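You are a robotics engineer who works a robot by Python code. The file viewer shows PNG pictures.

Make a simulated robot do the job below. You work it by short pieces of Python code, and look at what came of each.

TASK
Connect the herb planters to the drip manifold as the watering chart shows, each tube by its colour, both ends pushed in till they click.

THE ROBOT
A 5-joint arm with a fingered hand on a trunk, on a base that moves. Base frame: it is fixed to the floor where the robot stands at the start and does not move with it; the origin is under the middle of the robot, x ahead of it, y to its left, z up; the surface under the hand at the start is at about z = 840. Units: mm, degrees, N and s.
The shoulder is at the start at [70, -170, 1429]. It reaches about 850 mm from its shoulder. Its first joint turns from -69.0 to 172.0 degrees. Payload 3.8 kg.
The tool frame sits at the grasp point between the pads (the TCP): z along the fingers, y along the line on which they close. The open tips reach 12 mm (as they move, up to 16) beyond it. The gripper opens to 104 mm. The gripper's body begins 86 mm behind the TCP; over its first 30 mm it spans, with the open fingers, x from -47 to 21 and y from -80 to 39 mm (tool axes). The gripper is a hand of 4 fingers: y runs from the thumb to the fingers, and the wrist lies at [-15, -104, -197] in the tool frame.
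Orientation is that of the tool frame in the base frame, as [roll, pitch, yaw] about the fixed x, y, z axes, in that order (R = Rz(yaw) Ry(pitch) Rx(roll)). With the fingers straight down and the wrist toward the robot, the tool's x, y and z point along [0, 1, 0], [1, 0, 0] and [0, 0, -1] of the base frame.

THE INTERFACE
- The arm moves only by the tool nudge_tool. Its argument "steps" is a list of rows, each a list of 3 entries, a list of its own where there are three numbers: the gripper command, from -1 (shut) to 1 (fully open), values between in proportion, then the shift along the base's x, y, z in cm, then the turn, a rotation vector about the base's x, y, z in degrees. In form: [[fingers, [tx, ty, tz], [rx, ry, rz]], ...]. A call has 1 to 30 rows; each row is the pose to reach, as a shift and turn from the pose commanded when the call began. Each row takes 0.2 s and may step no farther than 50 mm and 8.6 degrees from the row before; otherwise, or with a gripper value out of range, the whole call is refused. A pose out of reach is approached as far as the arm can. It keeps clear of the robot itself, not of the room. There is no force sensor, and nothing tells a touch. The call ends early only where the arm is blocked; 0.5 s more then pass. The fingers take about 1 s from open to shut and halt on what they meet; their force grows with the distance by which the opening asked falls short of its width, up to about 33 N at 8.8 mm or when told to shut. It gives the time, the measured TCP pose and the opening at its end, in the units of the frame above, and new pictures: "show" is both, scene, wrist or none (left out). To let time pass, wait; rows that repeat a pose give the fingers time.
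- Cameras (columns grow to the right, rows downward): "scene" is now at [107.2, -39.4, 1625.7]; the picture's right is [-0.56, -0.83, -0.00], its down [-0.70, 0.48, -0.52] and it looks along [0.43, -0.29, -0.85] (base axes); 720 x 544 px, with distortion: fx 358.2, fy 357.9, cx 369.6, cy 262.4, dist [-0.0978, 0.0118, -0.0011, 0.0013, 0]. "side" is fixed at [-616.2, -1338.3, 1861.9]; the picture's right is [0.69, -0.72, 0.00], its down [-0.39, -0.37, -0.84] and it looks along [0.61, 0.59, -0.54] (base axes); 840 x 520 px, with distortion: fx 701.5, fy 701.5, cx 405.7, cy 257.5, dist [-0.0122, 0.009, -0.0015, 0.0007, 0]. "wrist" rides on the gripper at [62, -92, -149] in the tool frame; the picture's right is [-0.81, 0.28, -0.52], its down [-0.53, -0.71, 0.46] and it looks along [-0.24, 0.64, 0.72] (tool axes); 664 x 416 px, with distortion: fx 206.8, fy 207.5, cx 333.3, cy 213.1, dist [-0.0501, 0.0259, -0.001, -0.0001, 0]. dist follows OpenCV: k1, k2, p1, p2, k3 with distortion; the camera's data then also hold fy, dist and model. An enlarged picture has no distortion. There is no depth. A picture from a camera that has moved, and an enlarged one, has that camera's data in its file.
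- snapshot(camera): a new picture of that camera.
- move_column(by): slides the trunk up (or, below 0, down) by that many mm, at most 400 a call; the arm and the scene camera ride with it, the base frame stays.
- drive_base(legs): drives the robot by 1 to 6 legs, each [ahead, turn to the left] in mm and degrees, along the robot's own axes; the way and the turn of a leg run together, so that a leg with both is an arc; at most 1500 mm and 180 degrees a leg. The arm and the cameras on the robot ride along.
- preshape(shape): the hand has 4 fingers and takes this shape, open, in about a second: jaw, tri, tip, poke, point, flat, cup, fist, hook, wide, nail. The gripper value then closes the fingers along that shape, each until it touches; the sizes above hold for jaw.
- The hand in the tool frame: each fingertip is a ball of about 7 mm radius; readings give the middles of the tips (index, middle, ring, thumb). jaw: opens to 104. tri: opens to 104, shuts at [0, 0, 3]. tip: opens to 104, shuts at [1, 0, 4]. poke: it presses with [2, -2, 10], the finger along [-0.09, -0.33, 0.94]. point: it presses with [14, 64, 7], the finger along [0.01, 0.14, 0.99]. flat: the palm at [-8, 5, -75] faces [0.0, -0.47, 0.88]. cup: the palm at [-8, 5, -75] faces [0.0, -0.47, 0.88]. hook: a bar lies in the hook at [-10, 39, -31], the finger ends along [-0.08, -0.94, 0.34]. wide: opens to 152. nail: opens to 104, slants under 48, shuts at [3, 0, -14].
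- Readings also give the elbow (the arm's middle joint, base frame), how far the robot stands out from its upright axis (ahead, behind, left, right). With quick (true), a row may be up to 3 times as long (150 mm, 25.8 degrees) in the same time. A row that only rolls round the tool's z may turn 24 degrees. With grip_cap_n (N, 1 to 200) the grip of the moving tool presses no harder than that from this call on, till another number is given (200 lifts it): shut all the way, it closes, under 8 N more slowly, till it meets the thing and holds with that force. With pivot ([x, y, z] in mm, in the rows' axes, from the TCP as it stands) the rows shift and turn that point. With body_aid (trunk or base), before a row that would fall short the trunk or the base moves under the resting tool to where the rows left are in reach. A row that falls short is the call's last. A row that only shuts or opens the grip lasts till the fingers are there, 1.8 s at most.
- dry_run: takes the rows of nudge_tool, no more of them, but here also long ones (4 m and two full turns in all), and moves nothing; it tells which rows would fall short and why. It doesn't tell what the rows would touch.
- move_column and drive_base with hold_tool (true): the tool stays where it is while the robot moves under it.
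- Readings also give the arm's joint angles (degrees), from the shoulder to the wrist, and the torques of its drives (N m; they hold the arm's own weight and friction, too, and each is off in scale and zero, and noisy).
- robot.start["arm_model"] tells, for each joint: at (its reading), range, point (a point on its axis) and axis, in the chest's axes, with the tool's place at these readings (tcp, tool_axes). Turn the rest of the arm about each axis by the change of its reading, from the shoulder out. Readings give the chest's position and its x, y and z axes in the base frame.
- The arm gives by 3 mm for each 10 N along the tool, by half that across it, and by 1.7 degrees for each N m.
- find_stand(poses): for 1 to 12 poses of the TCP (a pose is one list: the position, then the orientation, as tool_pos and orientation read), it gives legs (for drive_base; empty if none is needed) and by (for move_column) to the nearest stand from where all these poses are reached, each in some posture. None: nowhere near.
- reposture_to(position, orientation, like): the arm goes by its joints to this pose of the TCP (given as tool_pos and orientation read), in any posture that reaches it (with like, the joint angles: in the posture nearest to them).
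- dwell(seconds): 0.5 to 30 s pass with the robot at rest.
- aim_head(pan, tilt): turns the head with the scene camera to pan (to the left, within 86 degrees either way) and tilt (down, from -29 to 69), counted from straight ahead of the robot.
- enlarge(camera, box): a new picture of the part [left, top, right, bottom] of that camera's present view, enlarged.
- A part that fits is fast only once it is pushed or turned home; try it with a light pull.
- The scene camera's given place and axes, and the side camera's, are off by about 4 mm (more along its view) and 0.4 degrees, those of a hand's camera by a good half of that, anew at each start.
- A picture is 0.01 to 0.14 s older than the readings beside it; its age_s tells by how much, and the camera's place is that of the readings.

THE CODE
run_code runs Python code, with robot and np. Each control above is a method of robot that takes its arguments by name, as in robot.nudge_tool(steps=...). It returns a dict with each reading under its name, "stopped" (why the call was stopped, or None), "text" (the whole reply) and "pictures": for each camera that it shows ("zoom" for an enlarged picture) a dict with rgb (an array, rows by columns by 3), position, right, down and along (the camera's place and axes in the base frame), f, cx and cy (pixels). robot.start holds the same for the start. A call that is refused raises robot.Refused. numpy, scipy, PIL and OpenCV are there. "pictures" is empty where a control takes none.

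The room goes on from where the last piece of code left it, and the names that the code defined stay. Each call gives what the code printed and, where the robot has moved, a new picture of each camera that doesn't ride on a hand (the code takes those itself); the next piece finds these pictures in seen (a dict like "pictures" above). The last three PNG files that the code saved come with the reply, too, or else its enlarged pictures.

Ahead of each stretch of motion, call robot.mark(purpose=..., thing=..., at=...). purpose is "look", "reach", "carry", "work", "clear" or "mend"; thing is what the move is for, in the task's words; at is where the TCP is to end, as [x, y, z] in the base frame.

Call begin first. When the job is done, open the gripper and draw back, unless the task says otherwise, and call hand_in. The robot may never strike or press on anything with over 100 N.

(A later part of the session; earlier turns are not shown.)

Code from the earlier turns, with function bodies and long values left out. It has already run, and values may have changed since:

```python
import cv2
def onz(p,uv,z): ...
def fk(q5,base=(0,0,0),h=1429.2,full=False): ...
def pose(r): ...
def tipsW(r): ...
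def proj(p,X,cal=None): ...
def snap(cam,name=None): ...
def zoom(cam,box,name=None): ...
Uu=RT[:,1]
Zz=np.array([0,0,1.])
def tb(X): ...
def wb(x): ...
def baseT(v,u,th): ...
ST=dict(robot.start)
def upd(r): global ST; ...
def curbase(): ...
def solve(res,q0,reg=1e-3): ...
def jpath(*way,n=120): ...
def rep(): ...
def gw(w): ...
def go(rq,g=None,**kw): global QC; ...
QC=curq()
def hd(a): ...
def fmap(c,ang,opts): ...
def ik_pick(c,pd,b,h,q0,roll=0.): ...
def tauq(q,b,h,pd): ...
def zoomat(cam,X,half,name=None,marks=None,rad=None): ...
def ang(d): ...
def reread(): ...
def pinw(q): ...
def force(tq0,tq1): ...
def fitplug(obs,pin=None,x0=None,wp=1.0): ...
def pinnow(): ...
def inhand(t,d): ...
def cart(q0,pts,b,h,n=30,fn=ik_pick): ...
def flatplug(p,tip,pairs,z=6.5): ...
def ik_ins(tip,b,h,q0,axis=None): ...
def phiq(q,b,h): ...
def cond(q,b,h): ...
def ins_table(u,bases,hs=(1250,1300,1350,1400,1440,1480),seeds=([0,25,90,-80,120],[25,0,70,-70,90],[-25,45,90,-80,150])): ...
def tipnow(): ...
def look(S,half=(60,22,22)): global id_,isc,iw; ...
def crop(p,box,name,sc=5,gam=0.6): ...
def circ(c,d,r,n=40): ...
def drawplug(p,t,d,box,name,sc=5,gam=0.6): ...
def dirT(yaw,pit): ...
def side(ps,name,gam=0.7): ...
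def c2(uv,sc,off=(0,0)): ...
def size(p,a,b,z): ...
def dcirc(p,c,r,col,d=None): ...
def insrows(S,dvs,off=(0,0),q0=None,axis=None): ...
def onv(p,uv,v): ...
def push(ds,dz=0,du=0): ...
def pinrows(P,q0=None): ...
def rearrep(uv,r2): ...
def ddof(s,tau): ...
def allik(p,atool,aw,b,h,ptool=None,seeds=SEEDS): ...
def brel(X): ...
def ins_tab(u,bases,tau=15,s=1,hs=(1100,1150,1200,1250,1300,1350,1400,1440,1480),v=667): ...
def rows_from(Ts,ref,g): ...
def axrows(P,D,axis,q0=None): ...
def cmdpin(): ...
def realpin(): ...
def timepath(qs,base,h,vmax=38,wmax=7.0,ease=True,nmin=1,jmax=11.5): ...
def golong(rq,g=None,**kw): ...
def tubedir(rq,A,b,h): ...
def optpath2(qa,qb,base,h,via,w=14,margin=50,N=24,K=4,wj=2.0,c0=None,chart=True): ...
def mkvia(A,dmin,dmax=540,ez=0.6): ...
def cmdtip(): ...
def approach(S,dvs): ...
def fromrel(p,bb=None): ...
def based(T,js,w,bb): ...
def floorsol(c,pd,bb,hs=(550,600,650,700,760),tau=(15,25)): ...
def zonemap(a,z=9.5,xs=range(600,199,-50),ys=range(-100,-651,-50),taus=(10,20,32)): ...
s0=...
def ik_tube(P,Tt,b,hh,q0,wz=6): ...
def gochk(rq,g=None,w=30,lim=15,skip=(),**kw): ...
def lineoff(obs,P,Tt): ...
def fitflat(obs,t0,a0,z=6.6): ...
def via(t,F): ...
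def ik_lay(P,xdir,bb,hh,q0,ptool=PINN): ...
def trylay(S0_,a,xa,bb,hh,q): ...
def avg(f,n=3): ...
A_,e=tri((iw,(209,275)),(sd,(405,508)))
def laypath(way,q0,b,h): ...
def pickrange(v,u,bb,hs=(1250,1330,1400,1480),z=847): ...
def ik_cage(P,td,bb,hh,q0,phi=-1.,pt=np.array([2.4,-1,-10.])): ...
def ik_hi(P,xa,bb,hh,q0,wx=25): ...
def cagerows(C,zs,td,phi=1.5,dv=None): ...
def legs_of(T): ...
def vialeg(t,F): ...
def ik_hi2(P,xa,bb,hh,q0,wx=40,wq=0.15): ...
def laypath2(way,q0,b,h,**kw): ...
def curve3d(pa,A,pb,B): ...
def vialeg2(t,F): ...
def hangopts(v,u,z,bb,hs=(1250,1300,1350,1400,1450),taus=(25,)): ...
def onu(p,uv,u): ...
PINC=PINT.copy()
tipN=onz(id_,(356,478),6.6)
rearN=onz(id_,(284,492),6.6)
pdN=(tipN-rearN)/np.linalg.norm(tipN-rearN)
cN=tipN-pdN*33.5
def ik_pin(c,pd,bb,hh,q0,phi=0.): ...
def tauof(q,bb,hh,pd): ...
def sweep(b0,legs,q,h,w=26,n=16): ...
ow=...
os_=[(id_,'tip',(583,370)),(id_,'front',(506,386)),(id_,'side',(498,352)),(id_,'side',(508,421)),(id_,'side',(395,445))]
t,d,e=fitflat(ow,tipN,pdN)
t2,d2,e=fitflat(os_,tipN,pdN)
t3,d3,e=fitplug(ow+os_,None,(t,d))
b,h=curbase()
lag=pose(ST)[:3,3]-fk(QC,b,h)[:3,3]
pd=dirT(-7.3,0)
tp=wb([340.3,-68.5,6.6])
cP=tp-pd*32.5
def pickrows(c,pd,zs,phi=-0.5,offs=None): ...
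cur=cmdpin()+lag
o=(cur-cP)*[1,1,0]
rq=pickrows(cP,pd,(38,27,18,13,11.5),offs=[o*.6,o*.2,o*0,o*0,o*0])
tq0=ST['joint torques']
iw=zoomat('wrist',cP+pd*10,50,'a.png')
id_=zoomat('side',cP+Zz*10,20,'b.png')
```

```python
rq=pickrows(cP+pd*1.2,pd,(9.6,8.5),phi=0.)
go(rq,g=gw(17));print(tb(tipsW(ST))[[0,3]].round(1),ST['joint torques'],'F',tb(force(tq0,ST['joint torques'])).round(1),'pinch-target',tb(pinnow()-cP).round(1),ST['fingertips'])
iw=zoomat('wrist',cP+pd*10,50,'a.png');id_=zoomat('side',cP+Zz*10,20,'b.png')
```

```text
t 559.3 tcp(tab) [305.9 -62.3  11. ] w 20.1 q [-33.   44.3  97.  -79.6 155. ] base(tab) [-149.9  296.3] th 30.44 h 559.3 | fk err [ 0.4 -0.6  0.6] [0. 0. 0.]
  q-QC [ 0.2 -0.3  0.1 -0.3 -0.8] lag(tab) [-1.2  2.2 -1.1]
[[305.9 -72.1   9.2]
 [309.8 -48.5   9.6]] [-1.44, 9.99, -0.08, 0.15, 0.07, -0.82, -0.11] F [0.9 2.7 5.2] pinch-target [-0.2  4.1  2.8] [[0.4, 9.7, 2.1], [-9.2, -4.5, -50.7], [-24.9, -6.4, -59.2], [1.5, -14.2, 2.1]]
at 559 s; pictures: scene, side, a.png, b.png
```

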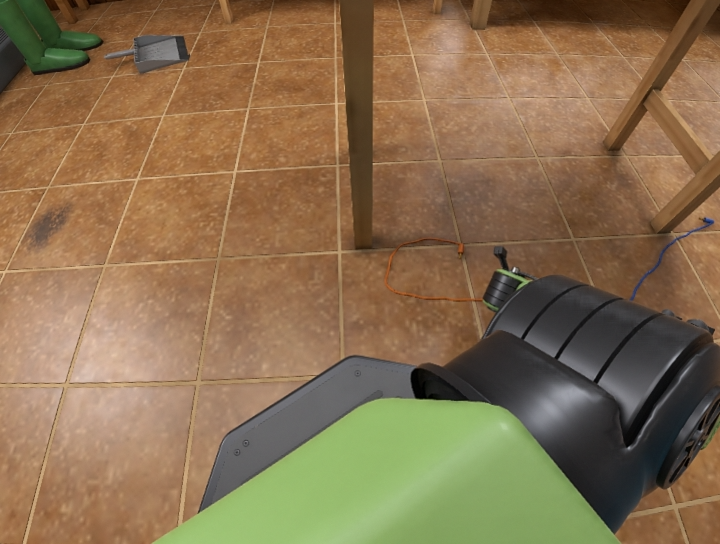

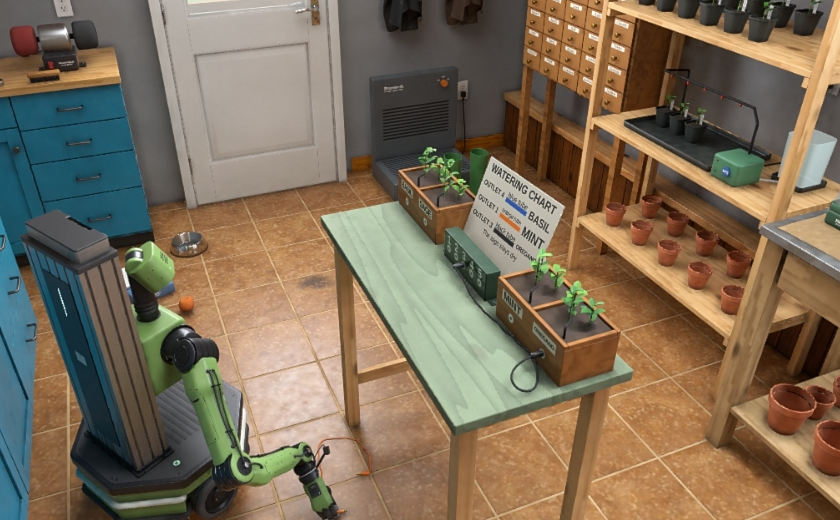

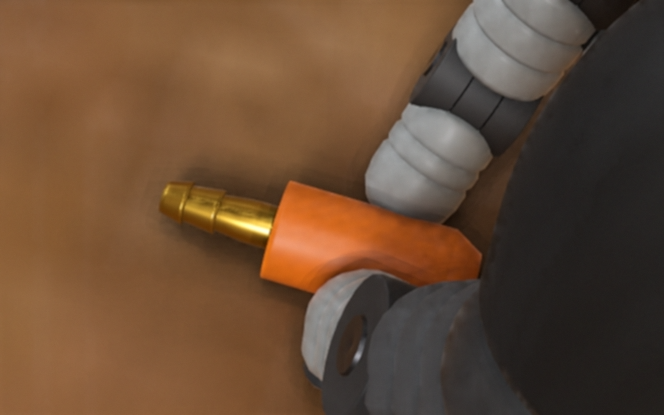

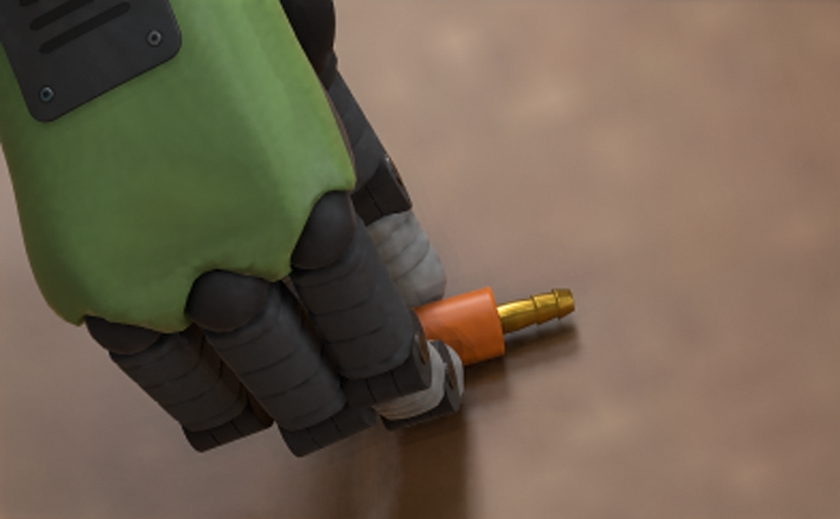

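```python
ow=[(iw,'tip',(162,197)),(iw,'front',(275,228)),(iw,'side',(289,181)),(iw,'side',(455,228)),(iw,'side',(261,277)),(iw,'side',(315,293))]
os_=[(id_,'tip',(574,301)),(id_,'front',(499,320)),(id_,'side',(490,287)),(id_,'side',(503,354)),(id_,'side',(425,306))]
t3,d3,e=fitplug(ow+os_,None,(tp,pd));print('both',tb(t3).round(1),ang(d3),np.degrees(d3[2]),e);inhand(t3,d3)
t3,d3,e=fitplug(ow,pinnow(),(tp,pd),wp=0.3);print('wrist',tb(t3).round(1),ang(d3),np.degrees(d3[2]),e);inhand(t3,d3)
```

```text
both [340.4 -61.4   5.4] -3.7440100193127326 -1.1759663138778687 0.22519037234165615
tip in tool [29.3 -5.2 18.4] tau 24.0 yaw -3.3 grip behind tip 32.6 axis off pinch [-1.4 -1.   3. ]
wrist [340.7 -60.8   6.5] -4.732688385075069 -3.067323350975965 0.21569903971132123
tip in tool [30.  -5.8 17.4] tau 25.9 yaw -2.3 grip behind tip 32.9 axis off pinch [-0.6 -2.2  1. ]
at 559 s; pictures: none, as the robot has not moved
```

```python
rq=pickrows(cP+pd*1.2+Uu*2,pd,(8.5,7.0,5.5,4.5),phi=0.)
go(rq,g=-1,grip_cap_n=4);print(tb(tipsW(ST))[[0,3]].round(1),ST['joint torques'],'F',tb(force(tq0,ST['joint torques'])).round(1),ST['fingertips'])
iw=zoomat('wrist',cP+pd*10,50,'a.png');id_=zoomat('side',cP+Zz*10,20,'b.png')
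```

```text
t 560.6 tcp(tab) [306.3 -60.4  12.6] w 15.5 q [-32.4  43.9  96.9 -80.  154.1] base(tab) [-151.   298.3] th 30.40 h 558.3 | fk err [ 0.6  2.3 -2.9] [0.1 0.1 0. ]
  q-QC [-0.1 -0.   0.9 -0.7 -0.5] lag(tab) [-0.7  3.5  2.1]
[[306.5 -73.3  10.6]
 [310.1 -49.7  11.5]] [-2.06, 4.95, 0.04, -0.45, 0.08, 0.86, -0.42] F [-1.6 -0.6 22.1] [[0.9, 12.8, 2.6], [-7.7, -2.8, -56.6], [-25.1, -4.3, -62.9], [1.9, -11.1, 2.0]]
at 561 s; pictures: scene, side, a.png, b.png
```

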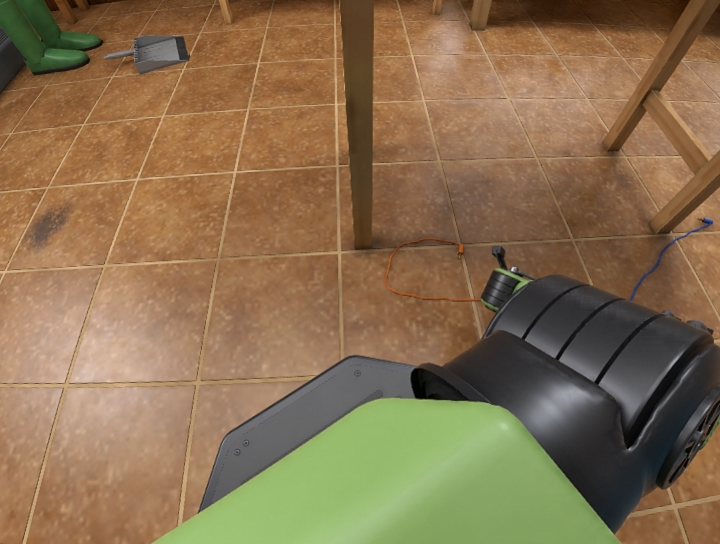

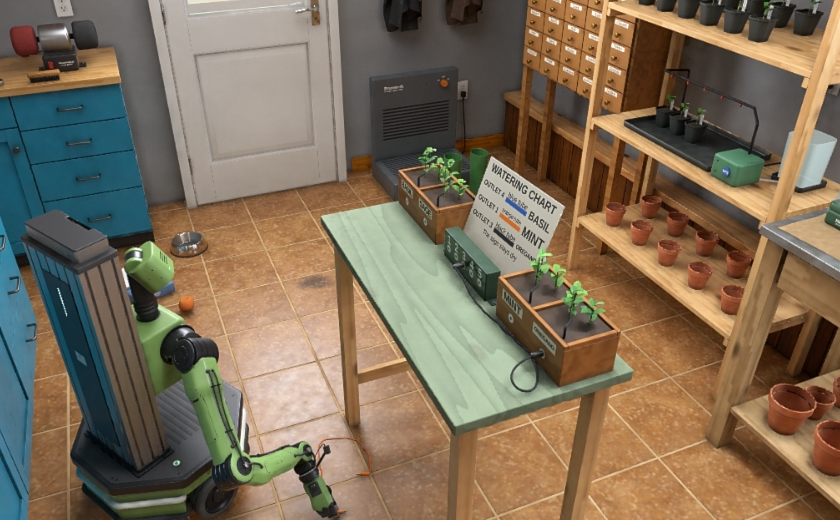

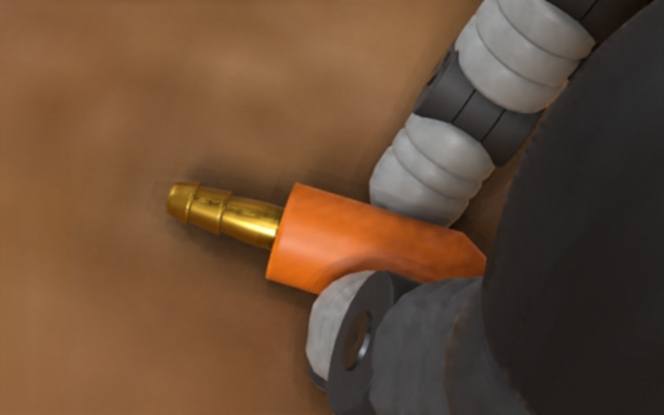

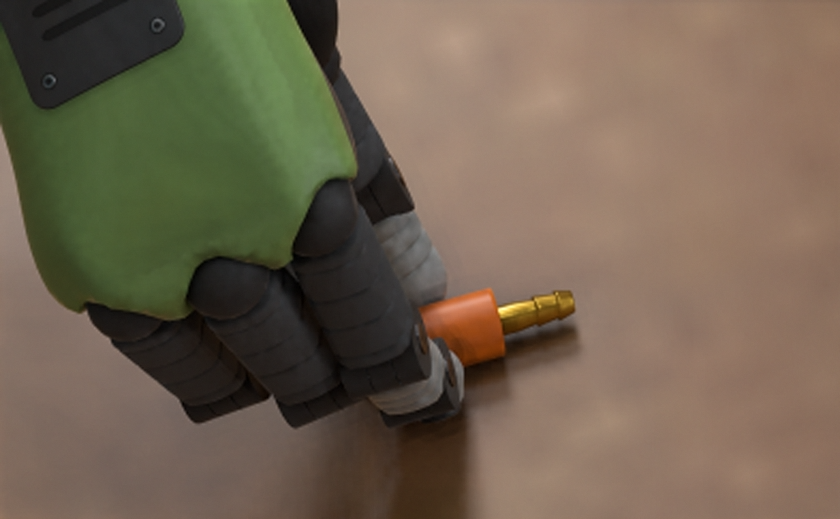

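```python
rq=pickrows(cP+pd*1.2+Uu*3,pd,(8,9,14,22,30,36),phi=0.)
go(rq,g=-1,grip_cap_n=7);print(tb(tipsW(ST))[[0,3]].round(1),ST['fingertips'])
m=pinnow()+pd*10
iw=zoomat('wrist',m,50,'a.png');id_=zoomat('side',m,20,'b.png')
```

```text
t 562.1 tcp(tab) [307.4 -64.8  37.4] w 14.1 q [-37.2  48.4 102.6 -81.5 161.3] base(tab) [-150.1  297.5] th 30.42 h 559.4 | fk err [1.  0.3 1.8] [-0.1  0.   0. ]
  q-QC [ 0.3 -0.3 -0.5 -0.1 -1. ] lag(tab) [-0.5 -1.2 -1.8]
[[308.7 -76.9  35.8]
 [310.8 -53.4  36.7]] [[1.7, 11.9, 2.7], [-7.5, -3.7, -54.1], [-24.7, -6.4, -61.6], [1.5, -11.7, 1.4]]
at 562 s; pictures: scene, side, a.png, b.png
```

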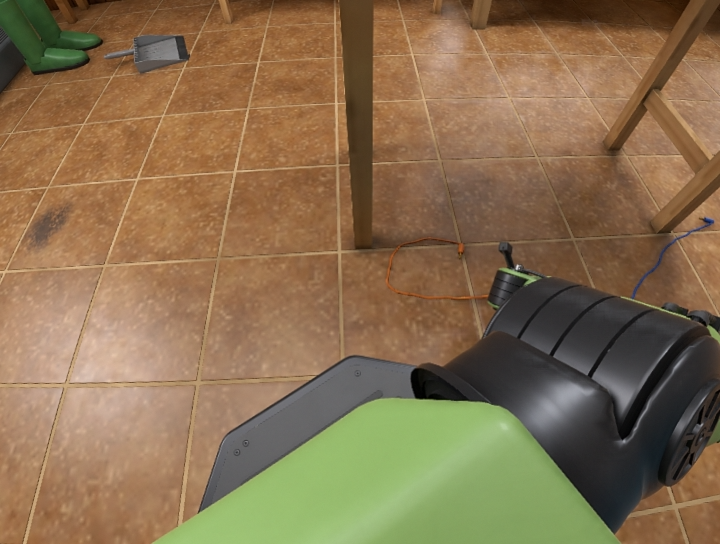

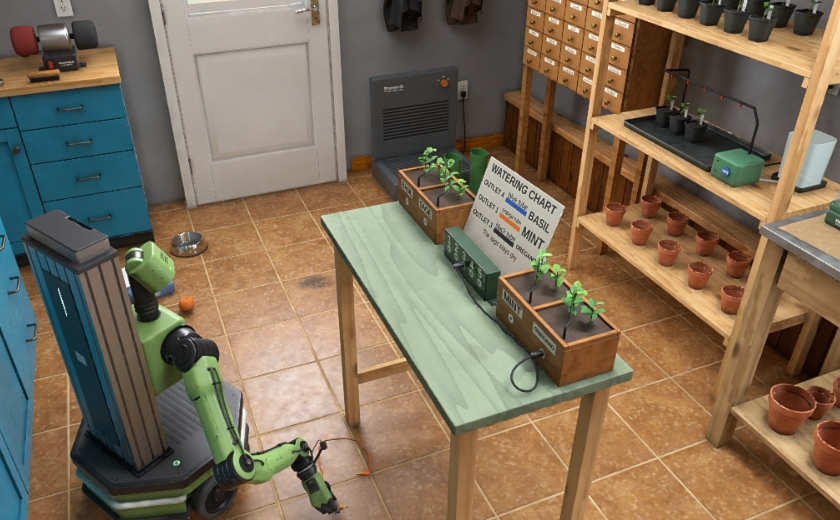

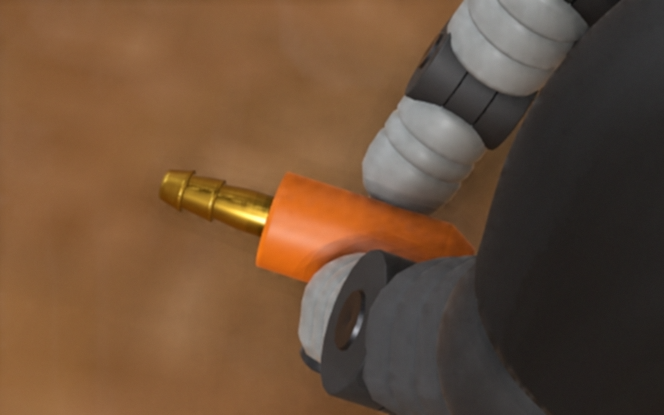

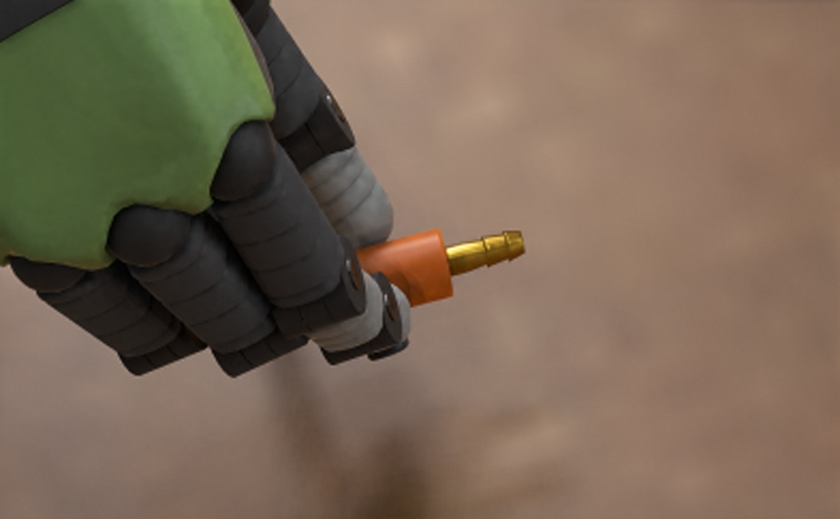

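```python
ow=[(iw,'tip',(163,186)),(iw,'front',(270,219)),(iw,'side',(286,173)),(iw,'side',(450,221)),(iw,'side',(257,266)),(iw,'side',(305,282))]
os_=[(id_,'tip',(523,243)),(id_,'front',(447,261)),(id_,'side',(439,229)),(id_,'side',(451,295)),(id_,'side',(370,248))]
t3,d3,e=fitplug(ow+os_,None,(tp+Zz*28,pd));print('both',tb(t3).round(1),ang(d3),np.degrees(d3[2]),e);TT,DD=inhand(t3,d3)
BOXW=[268,222,368,285]
def wristplug(name='a.png'):
    """fixed wrist crop; centroid and extreme point of the brass barb"""
    z=zoom('wrist',BOXW,name);im=z['rgb'].astype(int);hsv=cv2.cvtColor(z['rgb'],cv2.COLOR_RGB2HSV)
    m=((hsv[...,0]>=17)&(hsv[...,0]<=30)&(hsv[...,1]>185)).astype(np.uint8);m=cv2.morphologyEx(m,cv2.MORPH_OPEN,np.ones((3,3)));m=cv2.morphologyEx(m,cv2.MORPH_CLOSE,np.ones((9,9)))
    n,l,st,ce=cv2.connectedComponentsWithStats(m)
    if n<2:print('no barb');return z
    i=1+np.argmax(st[1:,4]);print('barb box',st[i].tolist(),'centre',ce[i].round(1));return z
z=wristplug()
b,h=curbase()
# the blue tube as an anvil: can the pinch reach it?
for P,a in [((215,-302),-26),((275,-342),-47),((300,-368),-50)]:
    for da in (-30,30):
        pdx=dirT(a+da,0)
        def res(q):
            T=fk(q,b,h);return np.r_[T[:3,3]+T[:3,:3]@PINC-wb([P[0],P[1],11]),100*T[2,1],100*(T[:3,:3]@DD)[2],15*T[:3,1]@pdx]
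        q,e=solve(res,QC);T=fk(q,b,h);print(P,a+da,q.round(),'e %.1f'%e,'plug dir %.0f'%ang(T[:3,:3]@DD))
```

```text
both [342.9 -66.8  31.7] -5.6411112932898355 1.2440545587993632 0.5233106458182294
tip in tool [29.2 -2.4 20.9] tau 25.1 yaw -1.4 grip behind tip 33.1 axis off pinch [-2.3 -1.7  4.8]
barb box [176, 136, 109, 57, 2971] centre [228.7 161.6]
(215, -302) -56 [-59.  57.  68. -31. 171.] e 16.4 plug dir 2
(215, -302) 4 [-60.  58.  67. -29. 171.] e 10.4 plug dir 3
(275, -342) -77 [-45.  55.  46. -14. 161.] e 14.9 plug dir 6
(275, -342) -17 [-45.  55.  47. -16. 163.] e 5.4 plug dir 4
(300, -368) -80 [-27.  52.  22.   1. 144.] e 16.4 plug dir 10
(300, -368) -20 [-29.  53.  25.  -3. 148.] e 9.5 plug dir 7
at 562 s; pictures: a.png
```

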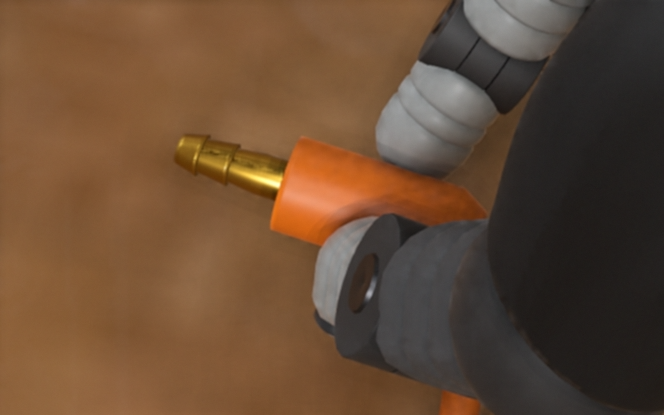

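```python
def ik_level(P,bb,hh,q0,pdx=None,wd=0.,phi=0.,el=0.):
    def res(q):
        T=fk(q,bb,hh);return np.r_[T[:3,3]+T[:3,:3]@PINC-P,100*(T[2,1]-np.sin(np.radians(phi))),100*((T[:3,:3]@DD)[2]-np.sin(np.radians(el))),(wd*T[:3,1]@pdx if wd else 0),3*max(0,q[4]-167),3*max(0,-60-q[0])]
    return solve(res,np.array(q0,float))
qs=[QC];q=QC
for P in [(292,-130,40),(268,-220,40),(246,-300,34),(240,-313,30)]:
    q,e=ik_level(wb(P),b,h,q);qs.append(q);T,js=fk(q,b,h,True)
    print(P,q.round(),'e %.1f'%e,'plug dir %.0f el %.0f phi %.0f'%(ang(T[:3,:3]@DD),np.degrees((T[:3,:3]@DD)[2]),phiq(q,b,h)),based(T,js,14,b)[0].min().round())
for hh in (560,600,640):
    q2,e=ik_level(wb((240,-313,11)),b,hh,q);T=fk(q2,b,hh);print(hh,q2.round(),e,'plug dir %.0f el %.0f phi %.0f'%(ang(T[:3,:3]@DD),np.degrees((T[:3,:3]@DD)[2]),phiq(q2,b,hh)))
```

```text
(292, -130, 40) [-54.  61.  99. -63. 168.] e 5.9 plug dir 7 el -2 phi 2 103.0
(268, -220, 40) [-60.  63.  87. -51. 169.] e 18.4 plug dir 8 el -6 phi 6 156.0
(246, -300, 34) [-61.  62.  67. -27. 169.] e 17.4 plug dir 10 el -7 phi 2 187.0
(240, -313, 30) [-61.  61.  62. -20. 168.] e 14.5 plug dir 10 el -6 phi -0 185.0
560 [-55.  57.  61. -23. 168.] 7.1695099881864115 plug dir 5 el -4 phi -0
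600 [-42.  50.  51. -25. 163.] 1.6506762261865367e-05 plug dir -3 el -0 phi -0
640 [-27.  44.  33. -21. 154.] 6.49016716213643e-05 plug dir -9 el 0 phi 0
at 562 s; pictures: none, as the robot has not moved
```

```python
robot.mark(purpose='mend',thing='orange plug: seat it deeper in the pinch on the lying blue tube',at=wb([238,-312,15]).round().tolist())
upd(robot.move_column(by=45));b,h=curbase()
qe,e=ik_level(wb((228,-308,30)),b,h,[-45,52,55,-25,164]);T=fk(qe,b,h);print(qe.round(),e,ang(T[:3,:3]@DD))
qm,e=ik_level(wb((275,-190,52)),b,h,(QC+qe)/2);T=fk(qm,b,h);print(qm.round(),e,ang(T[:3,:3]@DD))
qs=jpath(QC,qm,qe);print([tb(fk(q,b,h)[:3,3]).round().tolist() for q in qs[::20]])
gochk(timepath(qs,b,h,vmax=30),w=14)
z=wristplug();iw=snap('wrist','b.png')
```

```text
[-51.  53.  59. -27. 167.] 3.8619853536650353 -0.4644748565366376
[-54.  58.  86. -50. 168.] 5.095162584146019 4.349065915087891
[[310.0, -62.0, 82.0], [295.0, -108.0, 72.0], [280.0, -151.0, 63.0], [274.0, -187.0, 55.0], [271.0, -221.0, 47.0], [255.0, -266.0, 40.0]]
t 565.8 tcp(tab) [ 223.6 -312.4   33.9] w 0.1 q [-51.4  53.3  59.3 -26.6 167.2] base(tab) [-149.3  298.2] th 30.42 h 600.7 | fk err [ 2.   1.2 -0.8] [ 0.1 -0.   0. ]
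  q-QC [-0.5  0.2  0.1  0.2 -0.2] lag(tab) [-1.7 -1.2  1. ]
no barb
at 566 s; pictures: scene, side, a.png, b.png
```

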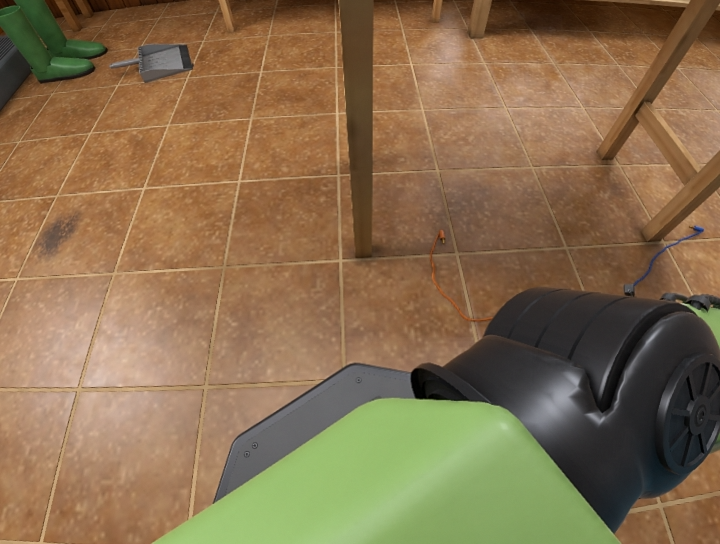

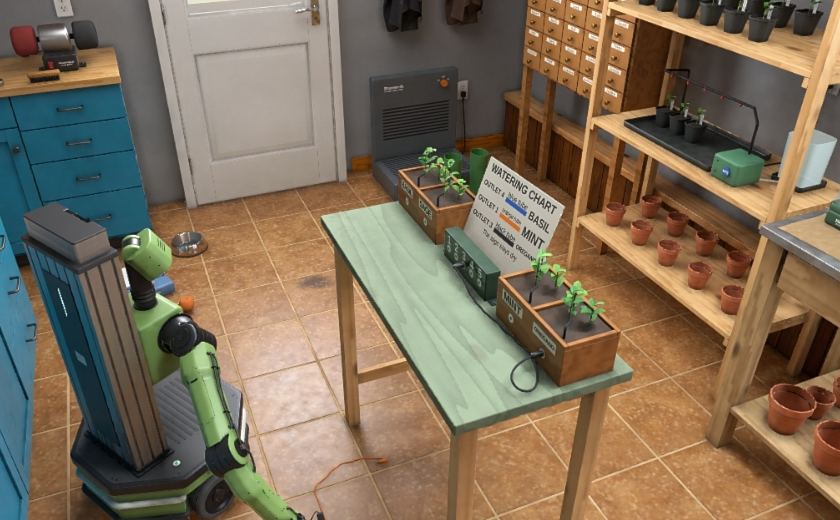

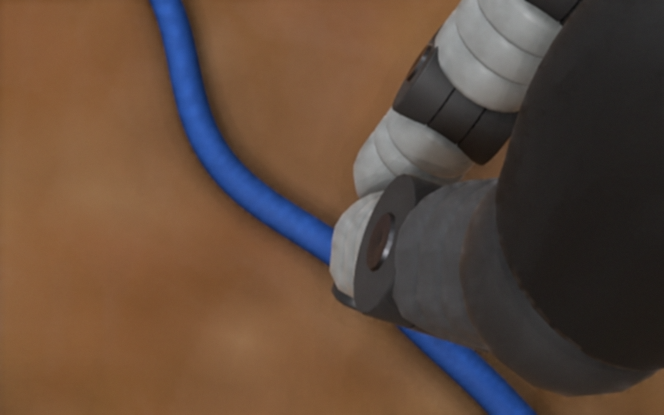

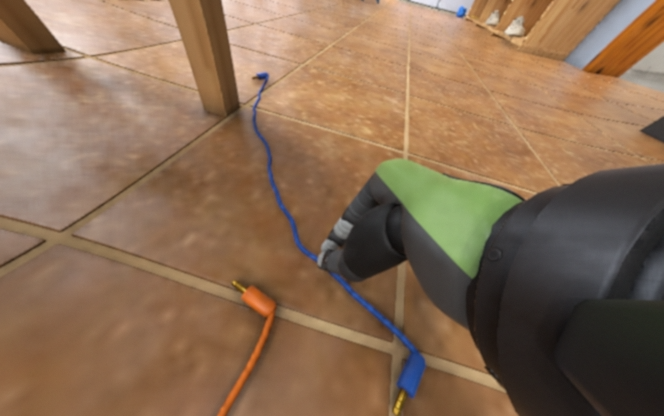

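```python
z1=zoom('wrist',[215,180,375,330],'a.png');z2=zoom('wrist',[220,265,300,325],'b.png')
print(z1['rgb'].shape)
```

```text
(415, 664, 3)
at 566 s; pictures: a.png, b.png
```

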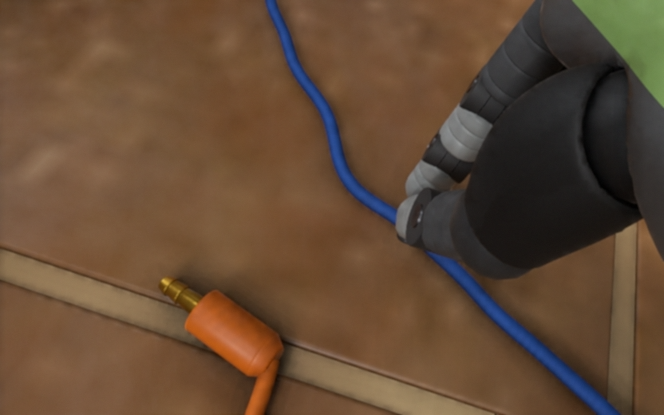

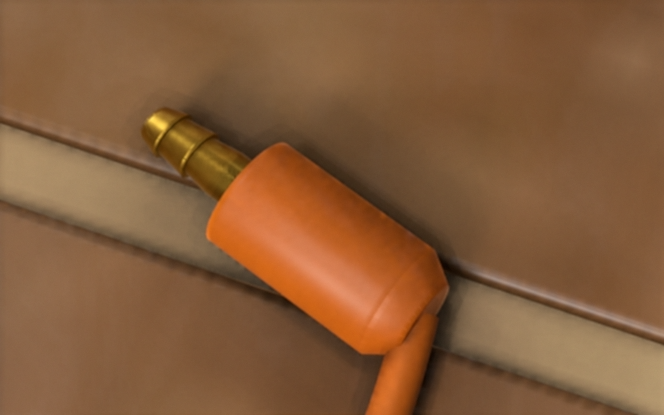

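```python
ow=[(z2,'tip',(150,120)),(z2,'front',(245,190)),(z2,'side',(283,143)),(z2,'side',(432,248)),(z2,'side',(208,237)),(z2,'side',(362,353))]
tp,pd,e=fitflat(ow,onz(z2,(150,120),6.6),dirT(-15,0));print(tb(tp).round(1),ang(pd),e)
BL=np.array([tb(onz(z1,uv,3)) for uv in [(610,412),(540,352),(490,308),(445,262),(390,213),(358,191),(340,167),(333,130),(322,103),(298,72),(283,35),(271,2)]])
for p,d in zip(BL,np.diff(BL,axis=0)):print(p[:2].round(1),'dir %.0f'%np.degrees(np.arctan2(d[1],d[0])))
cP=tp-pd*32.5;b,h=curbase()
for th in (30.4,20,10):
  bq=baseT(-149.3,298.2,th)
  for hh in (560,600,640):
    q,e=ik_pin(cP+Zz*3,pd,bq,hh,[-45,50,70,-45,160]);ta=tauof(q,bq,hh,pd)
    print(th,hh,q.round(),'e %.1f tau %.0f'%(e,ta),based(*fk(q,bq,hh,True),22,bq)[0].min().round())
```

```text
[ 297.9 -268.2    6.6] -15.254485886274646 0.06630613092235872
[ 151.4 -273.9] dir -24
[ 175.9 -284.9] dir -25
[ 194.9 -293.7] dir -30
[ 213.6 -304.4] dir -26
[ 237.8 -316. ] dir -18
[ 251.9 -320.5] dir -37
[ 261.8 -327.9] dir -60
[ 270.6 -343. ] dir -50
[ 279.7 -354.1] dir -37
[ 295.4 -365.8] dir -50
[ 310.2 -383.4] dir -51
30.4 560 [-44.  52.  71. -54. 171.] e 19.7 tau 29 121.0
30.4 600 [-39.  48.  63. -45. 171.] e 0.0 tau 30 123.0
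30.4 640 [-28.  43.  49. -39. 160.] e 0.0 tau 26 113.0
20 560 [-35.  53.  77. -54. 163.] e 0.0 tau 32 117.0
20 600 [-26.  47.  66. -50. 152.] e 0.0 tau 27 105.0
20 640 [-15.  42.  51. -45. 141.] e 0.0 tau 22 99.0
10 560 [-17.  46.  76. -60. 138.] e 0.0 tau 26 73.0
10 600 [ -8.  41.  63. -58. 127.] e 0.0 tau 19 66.0
10 640 [  9.  37.  39. -56. 109.] e 1.8 tau 6 88.0
at 566 s; pictures: none, as the robot has not moved
```

```python
bq=baseT(-149.3,298.2,20.4)
qh,e=ik_pin(cP+Zz*38,pd,bq,h,[-30,50,70,-52,158]);print(qh.round(),e)
qs=optpath2(QC,qh,b,h,lambda t,F:np.array([3*max(0,32+25*min(1,4*x,4*(1-x))-T[2,3]) for x,(T,_) in zip(t,F)]),w=26)
print([tb(fk(q,b,h)[:3,3]).round().tolist() for q in qs[::20]])
robot.mark(purpose='mend',thing='orange tube: pinch its plug on the floor',at=(cP+Zz*7).round().tolist())
gochk(timepath(qs,b,h),g=gw(26),w=26)
upd(robot.drive_base(legs=[[0,-10]]));rep()
iw=zoomat('wrist',cP+pd*10,55,'a.png');z1=zoom('wrist',[250,160,410,290],'b.png')
```

```text
[-34.  52.  75. -53. 162.] 5.553626640155762e-06
[[227.0, -309.0, 32.0], [257.0, -296.0, 50.0], [281.0, -276.0, 58.0], [302.0, -253.0, 58.0], [321.0, -229.0, 57.0], [339.0, -205.0, 55.0]]
t 567.6 tcp(tab) [ 352.1 -181.1   48.3] w 28.0 q [-34.7  51.9  75.4 -53.6 161.6] base(tab) [-149.3  298.2] th 30.42 h 600.7 | fk err [ 0.7  0.3 -0.5] [ 0.   0.  -0.1]
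  q-QC [-0.3  0.1  0.3 -0.4 -0.6] lag(tab) [-2.  -1.   0.4]
t 569.0 tcp(tab) [ 260.4 -263.1   49. ] w 28.0 q [-34.7  52.   75.5 -53.6 161.6] base(tab) [-149.4  298.2] th 20.21 h 600.7 | fk err [ 1.   1.  -0.4] [-0.  -0.   0.3]
at 569 s; pictures: scene, side, a.png, b.png
```

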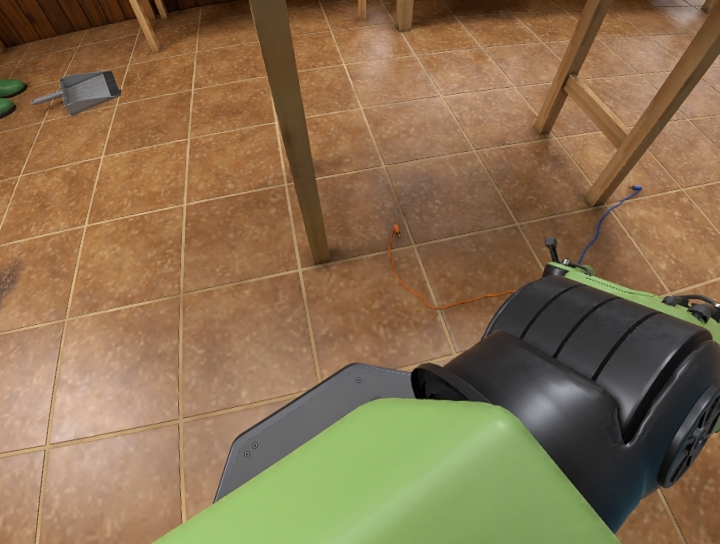

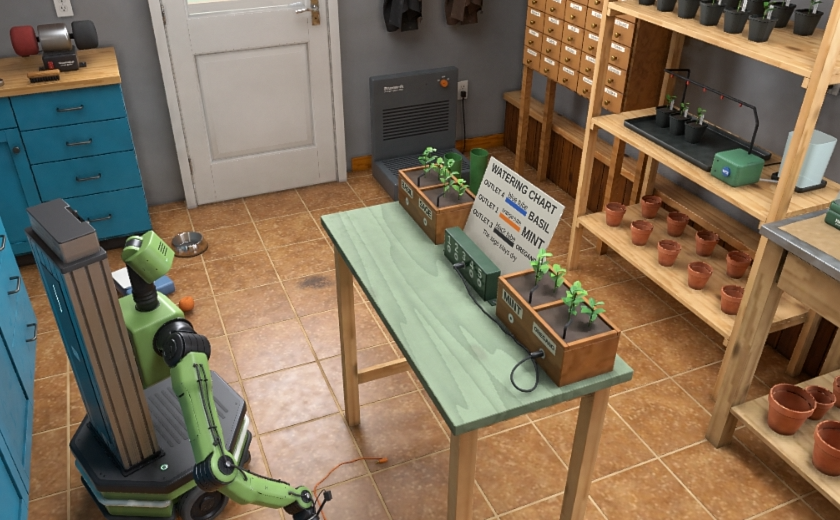

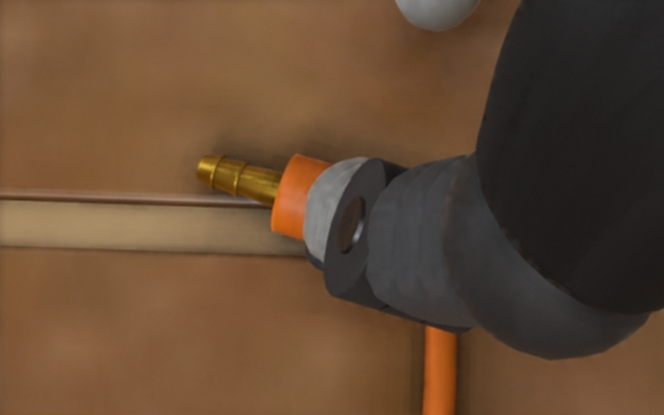

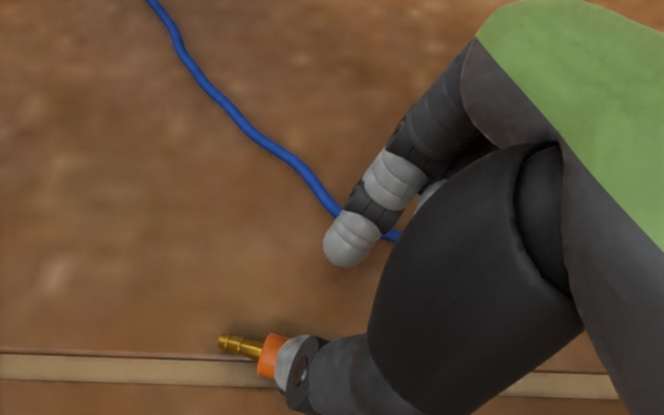

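```python
t2,d2,e=fitflat([(iw,'tip',(199,167)),(iw,'front',(284,193)),(iw,'side',(297,154)),(iw,'side',(271,231)),(iw,'side',(330,164)),(iw,'side',(302,241))],tp,pd);print(tb(t2).round(1),ang(d2),e)
BL2=np.array([tb(onz(z1,uv,3)) for uv in [(395,237),(338,213),(318,190),(298,165),(280,153),(255,136),(232,110),(205,85),(182,52)]])
for p,d in zip(BL2,np.diff(BL2,axis=0)):print(p[:2].round(1),'dir %.0f'%np.degrees(np.arctan2(d[1],d[0])))
b,h=curbase();lag=pose(ST)[:3,3]-fk(QC,b,h)[:3,3];print('lag',tb(lag),ST['fingertips'])
tp=(tp+t2)/2;cP=tp-pd*32.5
cur=cmdpin()+lag;o=(cur-cP)*[1,1,0]
rq=pickrows(cP,pd,(36,26,18,13.5,12),phi=0,offs=[o*.6,o*.2,o*0,o*0,o*0]);print(rq.round(1))
go(rq,g=gw(22));tq0=ST['joint torques'];print(tb(tipsW(ST))[[0,3]].round(1),tq0,'pinch-target',tb(pinnow()-cP).round(1))
iw=zoom('wrist',BOXW,'a.png');z1=zoom('wrist',[250,160,410,290],'b.png')
```

```text
[ 299.9 -268.8    6.6] -15.519728853201501 0.10349652539145784
[ 239.7 -315.9] dir -26
[ 261.8 -326.5] dir -54
[ 270.1 -338. ] dir -56
[ 279.  -351.2] dir -39
[ 287.  -357.7] dir -39
[ 298.6 -367.2] dir -53
[ 310.6 -383.1] dir -48
[ 325.3 -399.3] dir -58
lag [-1.5 -1.7  1.6] [[0.0, 20.0, 4.5], [-9.0, -2.9, -46.8], [-24.3, -7.4, -55.9], [0.9, -20.7, 3.1]]
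[[-31.7  50.1  72.5 -52.4 158.9]
 [-29.1  48.6  69.7 -51.7 155.8]
 [-27.   47.4  67.3 -51.  153.5]
 [-26.   46.8  65.9 -50.5 152.2]
 [-25.6  46.6  65.5 -50.4 151.8]]
t 570.1 tcp(tab) [ 265.  -261.    14.5] w 21.6 q [-25.9  46.8  65.8 -50.8 151.3] base(tab) [-149.4  298.2] th 20.23 h 600.7 | fk err [1.3 1.3 0.2] [-0.  -0.1 -0. ]
  q-QC [-0.3  0.2  0.3 -0.4 -0.5] lag(tab) [-1.1 -0.9  1.3]
[[ 263.1 -279.    11.7]
 [ 270.4 -244.7   11. ]] [0.24, 15.09, 0.01, 0.88, 0.11, -0.44, 0.02] pinch-target [-0.8 -1.9  4.8]
at 570 s; pictures: scene, side, a.png, b.png
```

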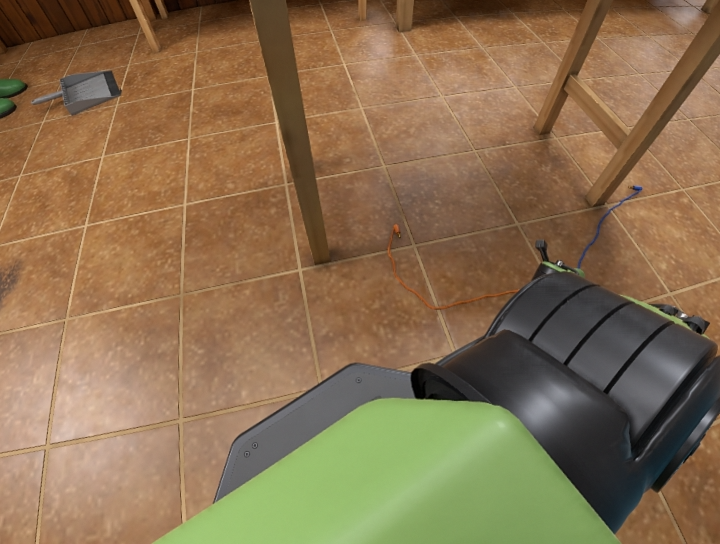

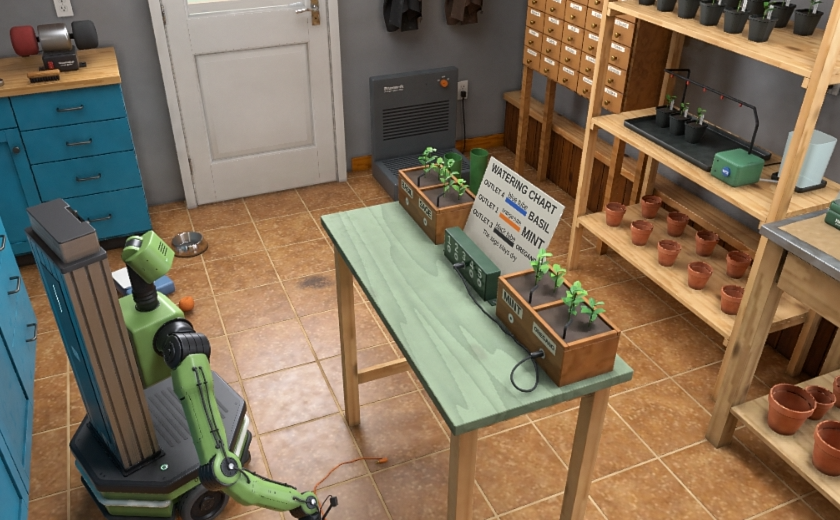

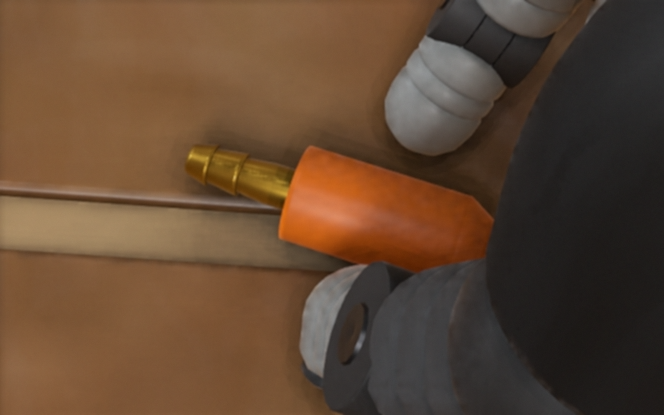

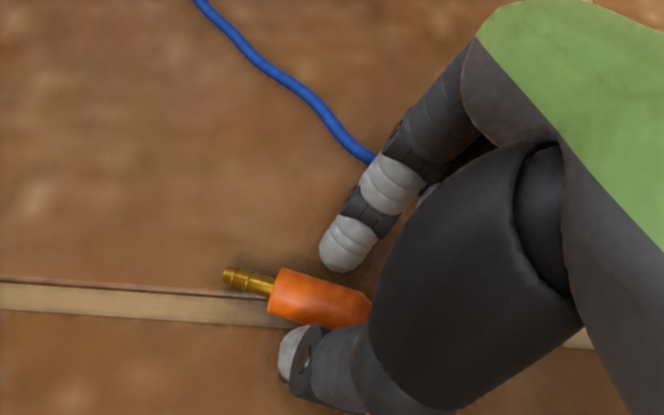

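```python
BL3=np.array([tb(onz(z1,uv,2.6)) for uv in [(368,158),(345,140),(325,112),(305,92),(268,68),(240,42)]]);print(BL3[:,:2].round(1))
lag=pose(ST)[:3,3]-fk(QC,b,h)[:3,3]
cG=cP+(realpin()-pinnow())*[1,1,0]
rq=pickrows(cG,pd,(10.3,9.5),phi=0.);print(rq.round(1))
go(rq,g=gw(22));print(tb(tipsW(ST))[[0,3]].round(1),'F',tb(force(tq0,ST['joint torques'])).round(1))
go(np.array([QC]),g=-1,grip_cap_n=4);print(tb(tipsW(ST))[[0,3]].round(1),'F',tb(force(tq0,ST['joint torques'])).round(1),ST['fingertips'])
iw=zoom('wrist',BOXW,'a.png')
```

```text
[[ 255.4 -320.9]
 [ 263.6 -328.6]
 [ 271.3 -342. ]
 [ 279.3 -351.9]
 [ 294.4 -363.8]
 [ 307.  -378. ]]
[[-25.3  46.4  65.4 -50.6 151.4]
 [-25.1  46.3  65.1 -50.5 151.2]]
t 570.7 tcp(tab) [ 264.9 -257.8   12.4] w 22.1 q [-25.5  46.5  65.7 -51.  150.9] base(tab) [-149.4  298.2] th 20.23 h 600.7 | fk err [1.6 0.2 0.7] [-0.1  0.  -0.1]
  q-QC [-0.4  0.2  0.6 -0.5 -0.3] lag(tab) [-0.9 -0.3  1.7]
[[ 262.9 -275.8    9.5]
 [ 270.2 -241.5    9. ]] F [-1.4  1.2  2.8]
t 572.0 tcp(tab) [ 264.8 -257.9   12.5] w 10.7 q [-25.5  46.5  65.7 -51.  151. ] base(tab) [-149.4  298.2] th 20.23 h 600.6 | fk err [1.8 0.2 0.5] [-0.1 -0.  -0.2]
  q-QC [-0.4  0.2  0.6 -0.5 -0.2] lag(tab) [-0.9 -0.3  1.7]
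[[ 264.9 -269.1    9.8]
 [ 269.  -246.6   10.2]] F [-0.8  0.4  1.4] [[1.4, 10.8, 3.8], [-8.6, -4.3, -51.4], [-25.0, -6.7, -59.4], [0.1, -12.0, 2.5]]
at 572 s; pictures: scene, side, a.png
```

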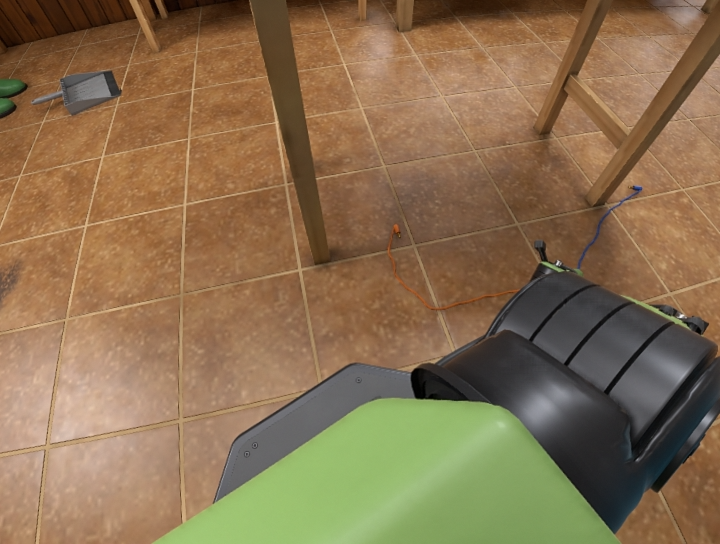

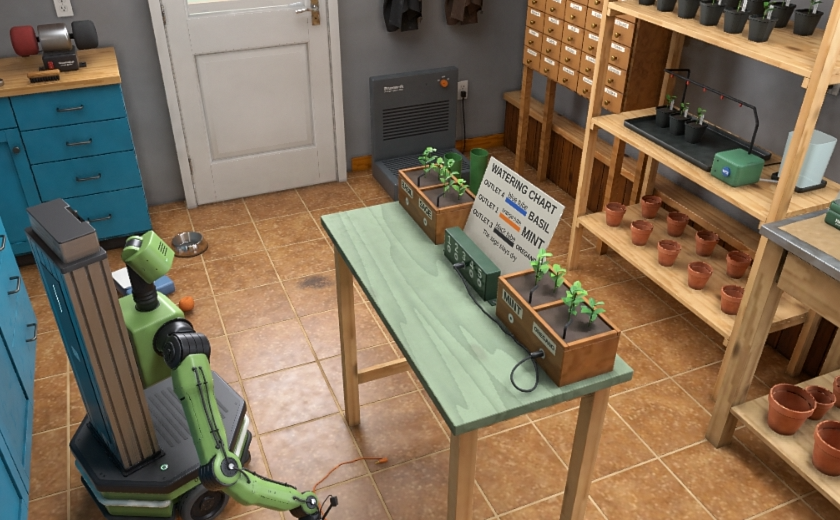

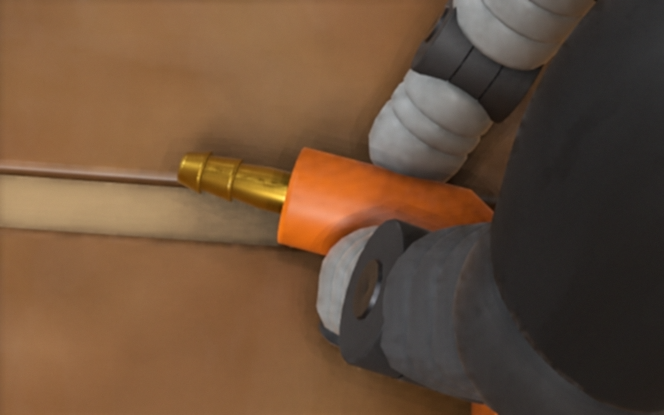

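```python
t2,d2,e=fitflat([(iw,'tip',(181,168)),(iw,'front',(290,195)),(iw,'side',(304,148)),(iw,'side',(470,190)),(iw,'side',(278,243)),(iw,'side',(320,253))],tp,pd);print(tb(t2).round(1),ang(d2),e)
TT,DD=inhand(t2,d2)
T=pose(ST);pn=pinnow();ax=t2-d2*((t2-pn)@d2);AX=(ax-T[:3,3])@T[:3,:3];print('axis point under the pinch, tool',AX.round(1))
lag=pose(ST)[:3,3]-fk(QC,b,h)[:3,3]
def ik_ax(P,q0,pdx,b,h):
    def res(q):
        T=fk(q,b,h);return np.r_[3*(T[:3,3]+T[:3,:3]@AX-P),100*T[2,1],100*(T[:3,:3]@DD)[2],5*T[:3,1]@pdx]
    return solve(res,np.array(q0,float))
A_=np.array([270.8,-340.3]);s0=tb(ax)[:2];q=QC;rq=[]
for f,z in [(0,11),(0.08,17),(0.35,21),(0.7,21),(0.94,20),(1,17),(1,13),(1,10.8)]:
    q,e=ik_ax(wb([*(s0+(A_-s0)*f),z])-lag,q,d2,b,h);rq.append(q);T=fk(q,b,h)
    print(q.round(1),'e %.1f dir %.0f'%(e,ang(T[:3,:3]@DD)))
```

```text
[ 299.  -263.1    6.6] -11.362309837604167 0.10216799206326108
tip in tool [28.2 -3.8 20.6] tau 26.5 yaw -3.4 grip behind tip 32.5 axis off pinch [-1.6 -1.2  3. ]
axis point under the pinch, tool [-0.8 -1.8  6.2]
Traceback (most recent call last):
  File "code286", line 4, in <module>
    lag=pose(ST)[:3,3]-fk(QC,b,h)[:3,3]
                       ~~^^^^^^^^
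  File "code6", line 14, in fk
    R=rotm(AX[i],np.radians(q-Q0[i]));M=np.eye(4);M[:3,:3]=R;M[:3,3]=AP[i]-R@AP[i];T=T@M
  File "code6", line 7, in rotm
    a=a/np.linalg.norm(a);K=np.array([[0,-a[2],a[1]],[a[2],0,-a[0]],[-a[1],a[0],0]])
                                          ~^^^
IndexError: invalid index to scalar variable.
at 572 s; pictures: none, as the robot has not moved
```

```python
AXP=AX.copy()
import linecache
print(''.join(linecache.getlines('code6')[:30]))
print(robot.start['arm_model'])
```

```text
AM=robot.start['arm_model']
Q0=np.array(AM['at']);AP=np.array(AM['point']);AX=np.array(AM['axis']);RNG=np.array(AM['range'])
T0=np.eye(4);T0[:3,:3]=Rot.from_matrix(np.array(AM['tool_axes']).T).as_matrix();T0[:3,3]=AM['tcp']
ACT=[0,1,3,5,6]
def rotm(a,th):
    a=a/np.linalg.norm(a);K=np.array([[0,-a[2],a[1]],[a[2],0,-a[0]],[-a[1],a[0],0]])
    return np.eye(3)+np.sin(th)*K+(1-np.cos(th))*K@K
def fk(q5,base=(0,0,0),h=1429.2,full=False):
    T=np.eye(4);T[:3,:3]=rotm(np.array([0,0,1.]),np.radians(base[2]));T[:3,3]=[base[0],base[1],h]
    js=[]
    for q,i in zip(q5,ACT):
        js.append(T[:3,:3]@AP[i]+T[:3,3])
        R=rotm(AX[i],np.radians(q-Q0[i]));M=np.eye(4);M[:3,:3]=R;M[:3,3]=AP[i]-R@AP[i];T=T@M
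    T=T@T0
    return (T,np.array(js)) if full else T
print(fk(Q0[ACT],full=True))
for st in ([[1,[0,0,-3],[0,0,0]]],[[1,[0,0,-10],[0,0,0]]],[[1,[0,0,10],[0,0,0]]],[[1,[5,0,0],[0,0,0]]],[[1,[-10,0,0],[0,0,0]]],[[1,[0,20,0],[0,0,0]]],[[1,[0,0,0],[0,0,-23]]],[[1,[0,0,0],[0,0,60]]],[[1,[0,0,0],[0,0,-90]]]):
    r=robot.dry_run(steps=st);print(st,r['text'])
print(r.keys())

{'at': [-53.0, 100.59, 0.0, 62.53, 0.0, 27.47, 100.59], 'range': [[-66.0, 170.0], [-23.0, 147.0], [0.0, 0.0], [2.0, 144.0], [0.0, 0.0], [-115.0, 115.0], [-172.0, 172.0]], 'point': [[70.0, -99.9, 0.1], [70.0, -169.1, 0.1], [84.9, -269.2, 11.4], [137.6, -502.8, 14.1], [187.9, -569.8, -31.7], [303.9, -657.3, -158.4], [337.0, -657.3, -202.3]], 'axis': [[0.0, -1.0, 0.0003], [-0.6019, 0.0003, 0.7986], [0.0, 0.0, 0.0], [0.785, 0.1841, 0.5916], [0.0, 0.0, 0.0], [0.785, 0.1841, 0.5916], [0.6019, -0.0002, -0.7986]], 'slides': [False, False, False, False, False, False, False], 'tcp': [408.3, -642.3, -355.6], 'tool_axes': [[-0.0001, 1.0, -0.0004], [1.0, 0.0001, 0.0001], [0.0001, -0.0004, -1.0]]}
at 572 s; pictures: none, as the robot has not moved
```

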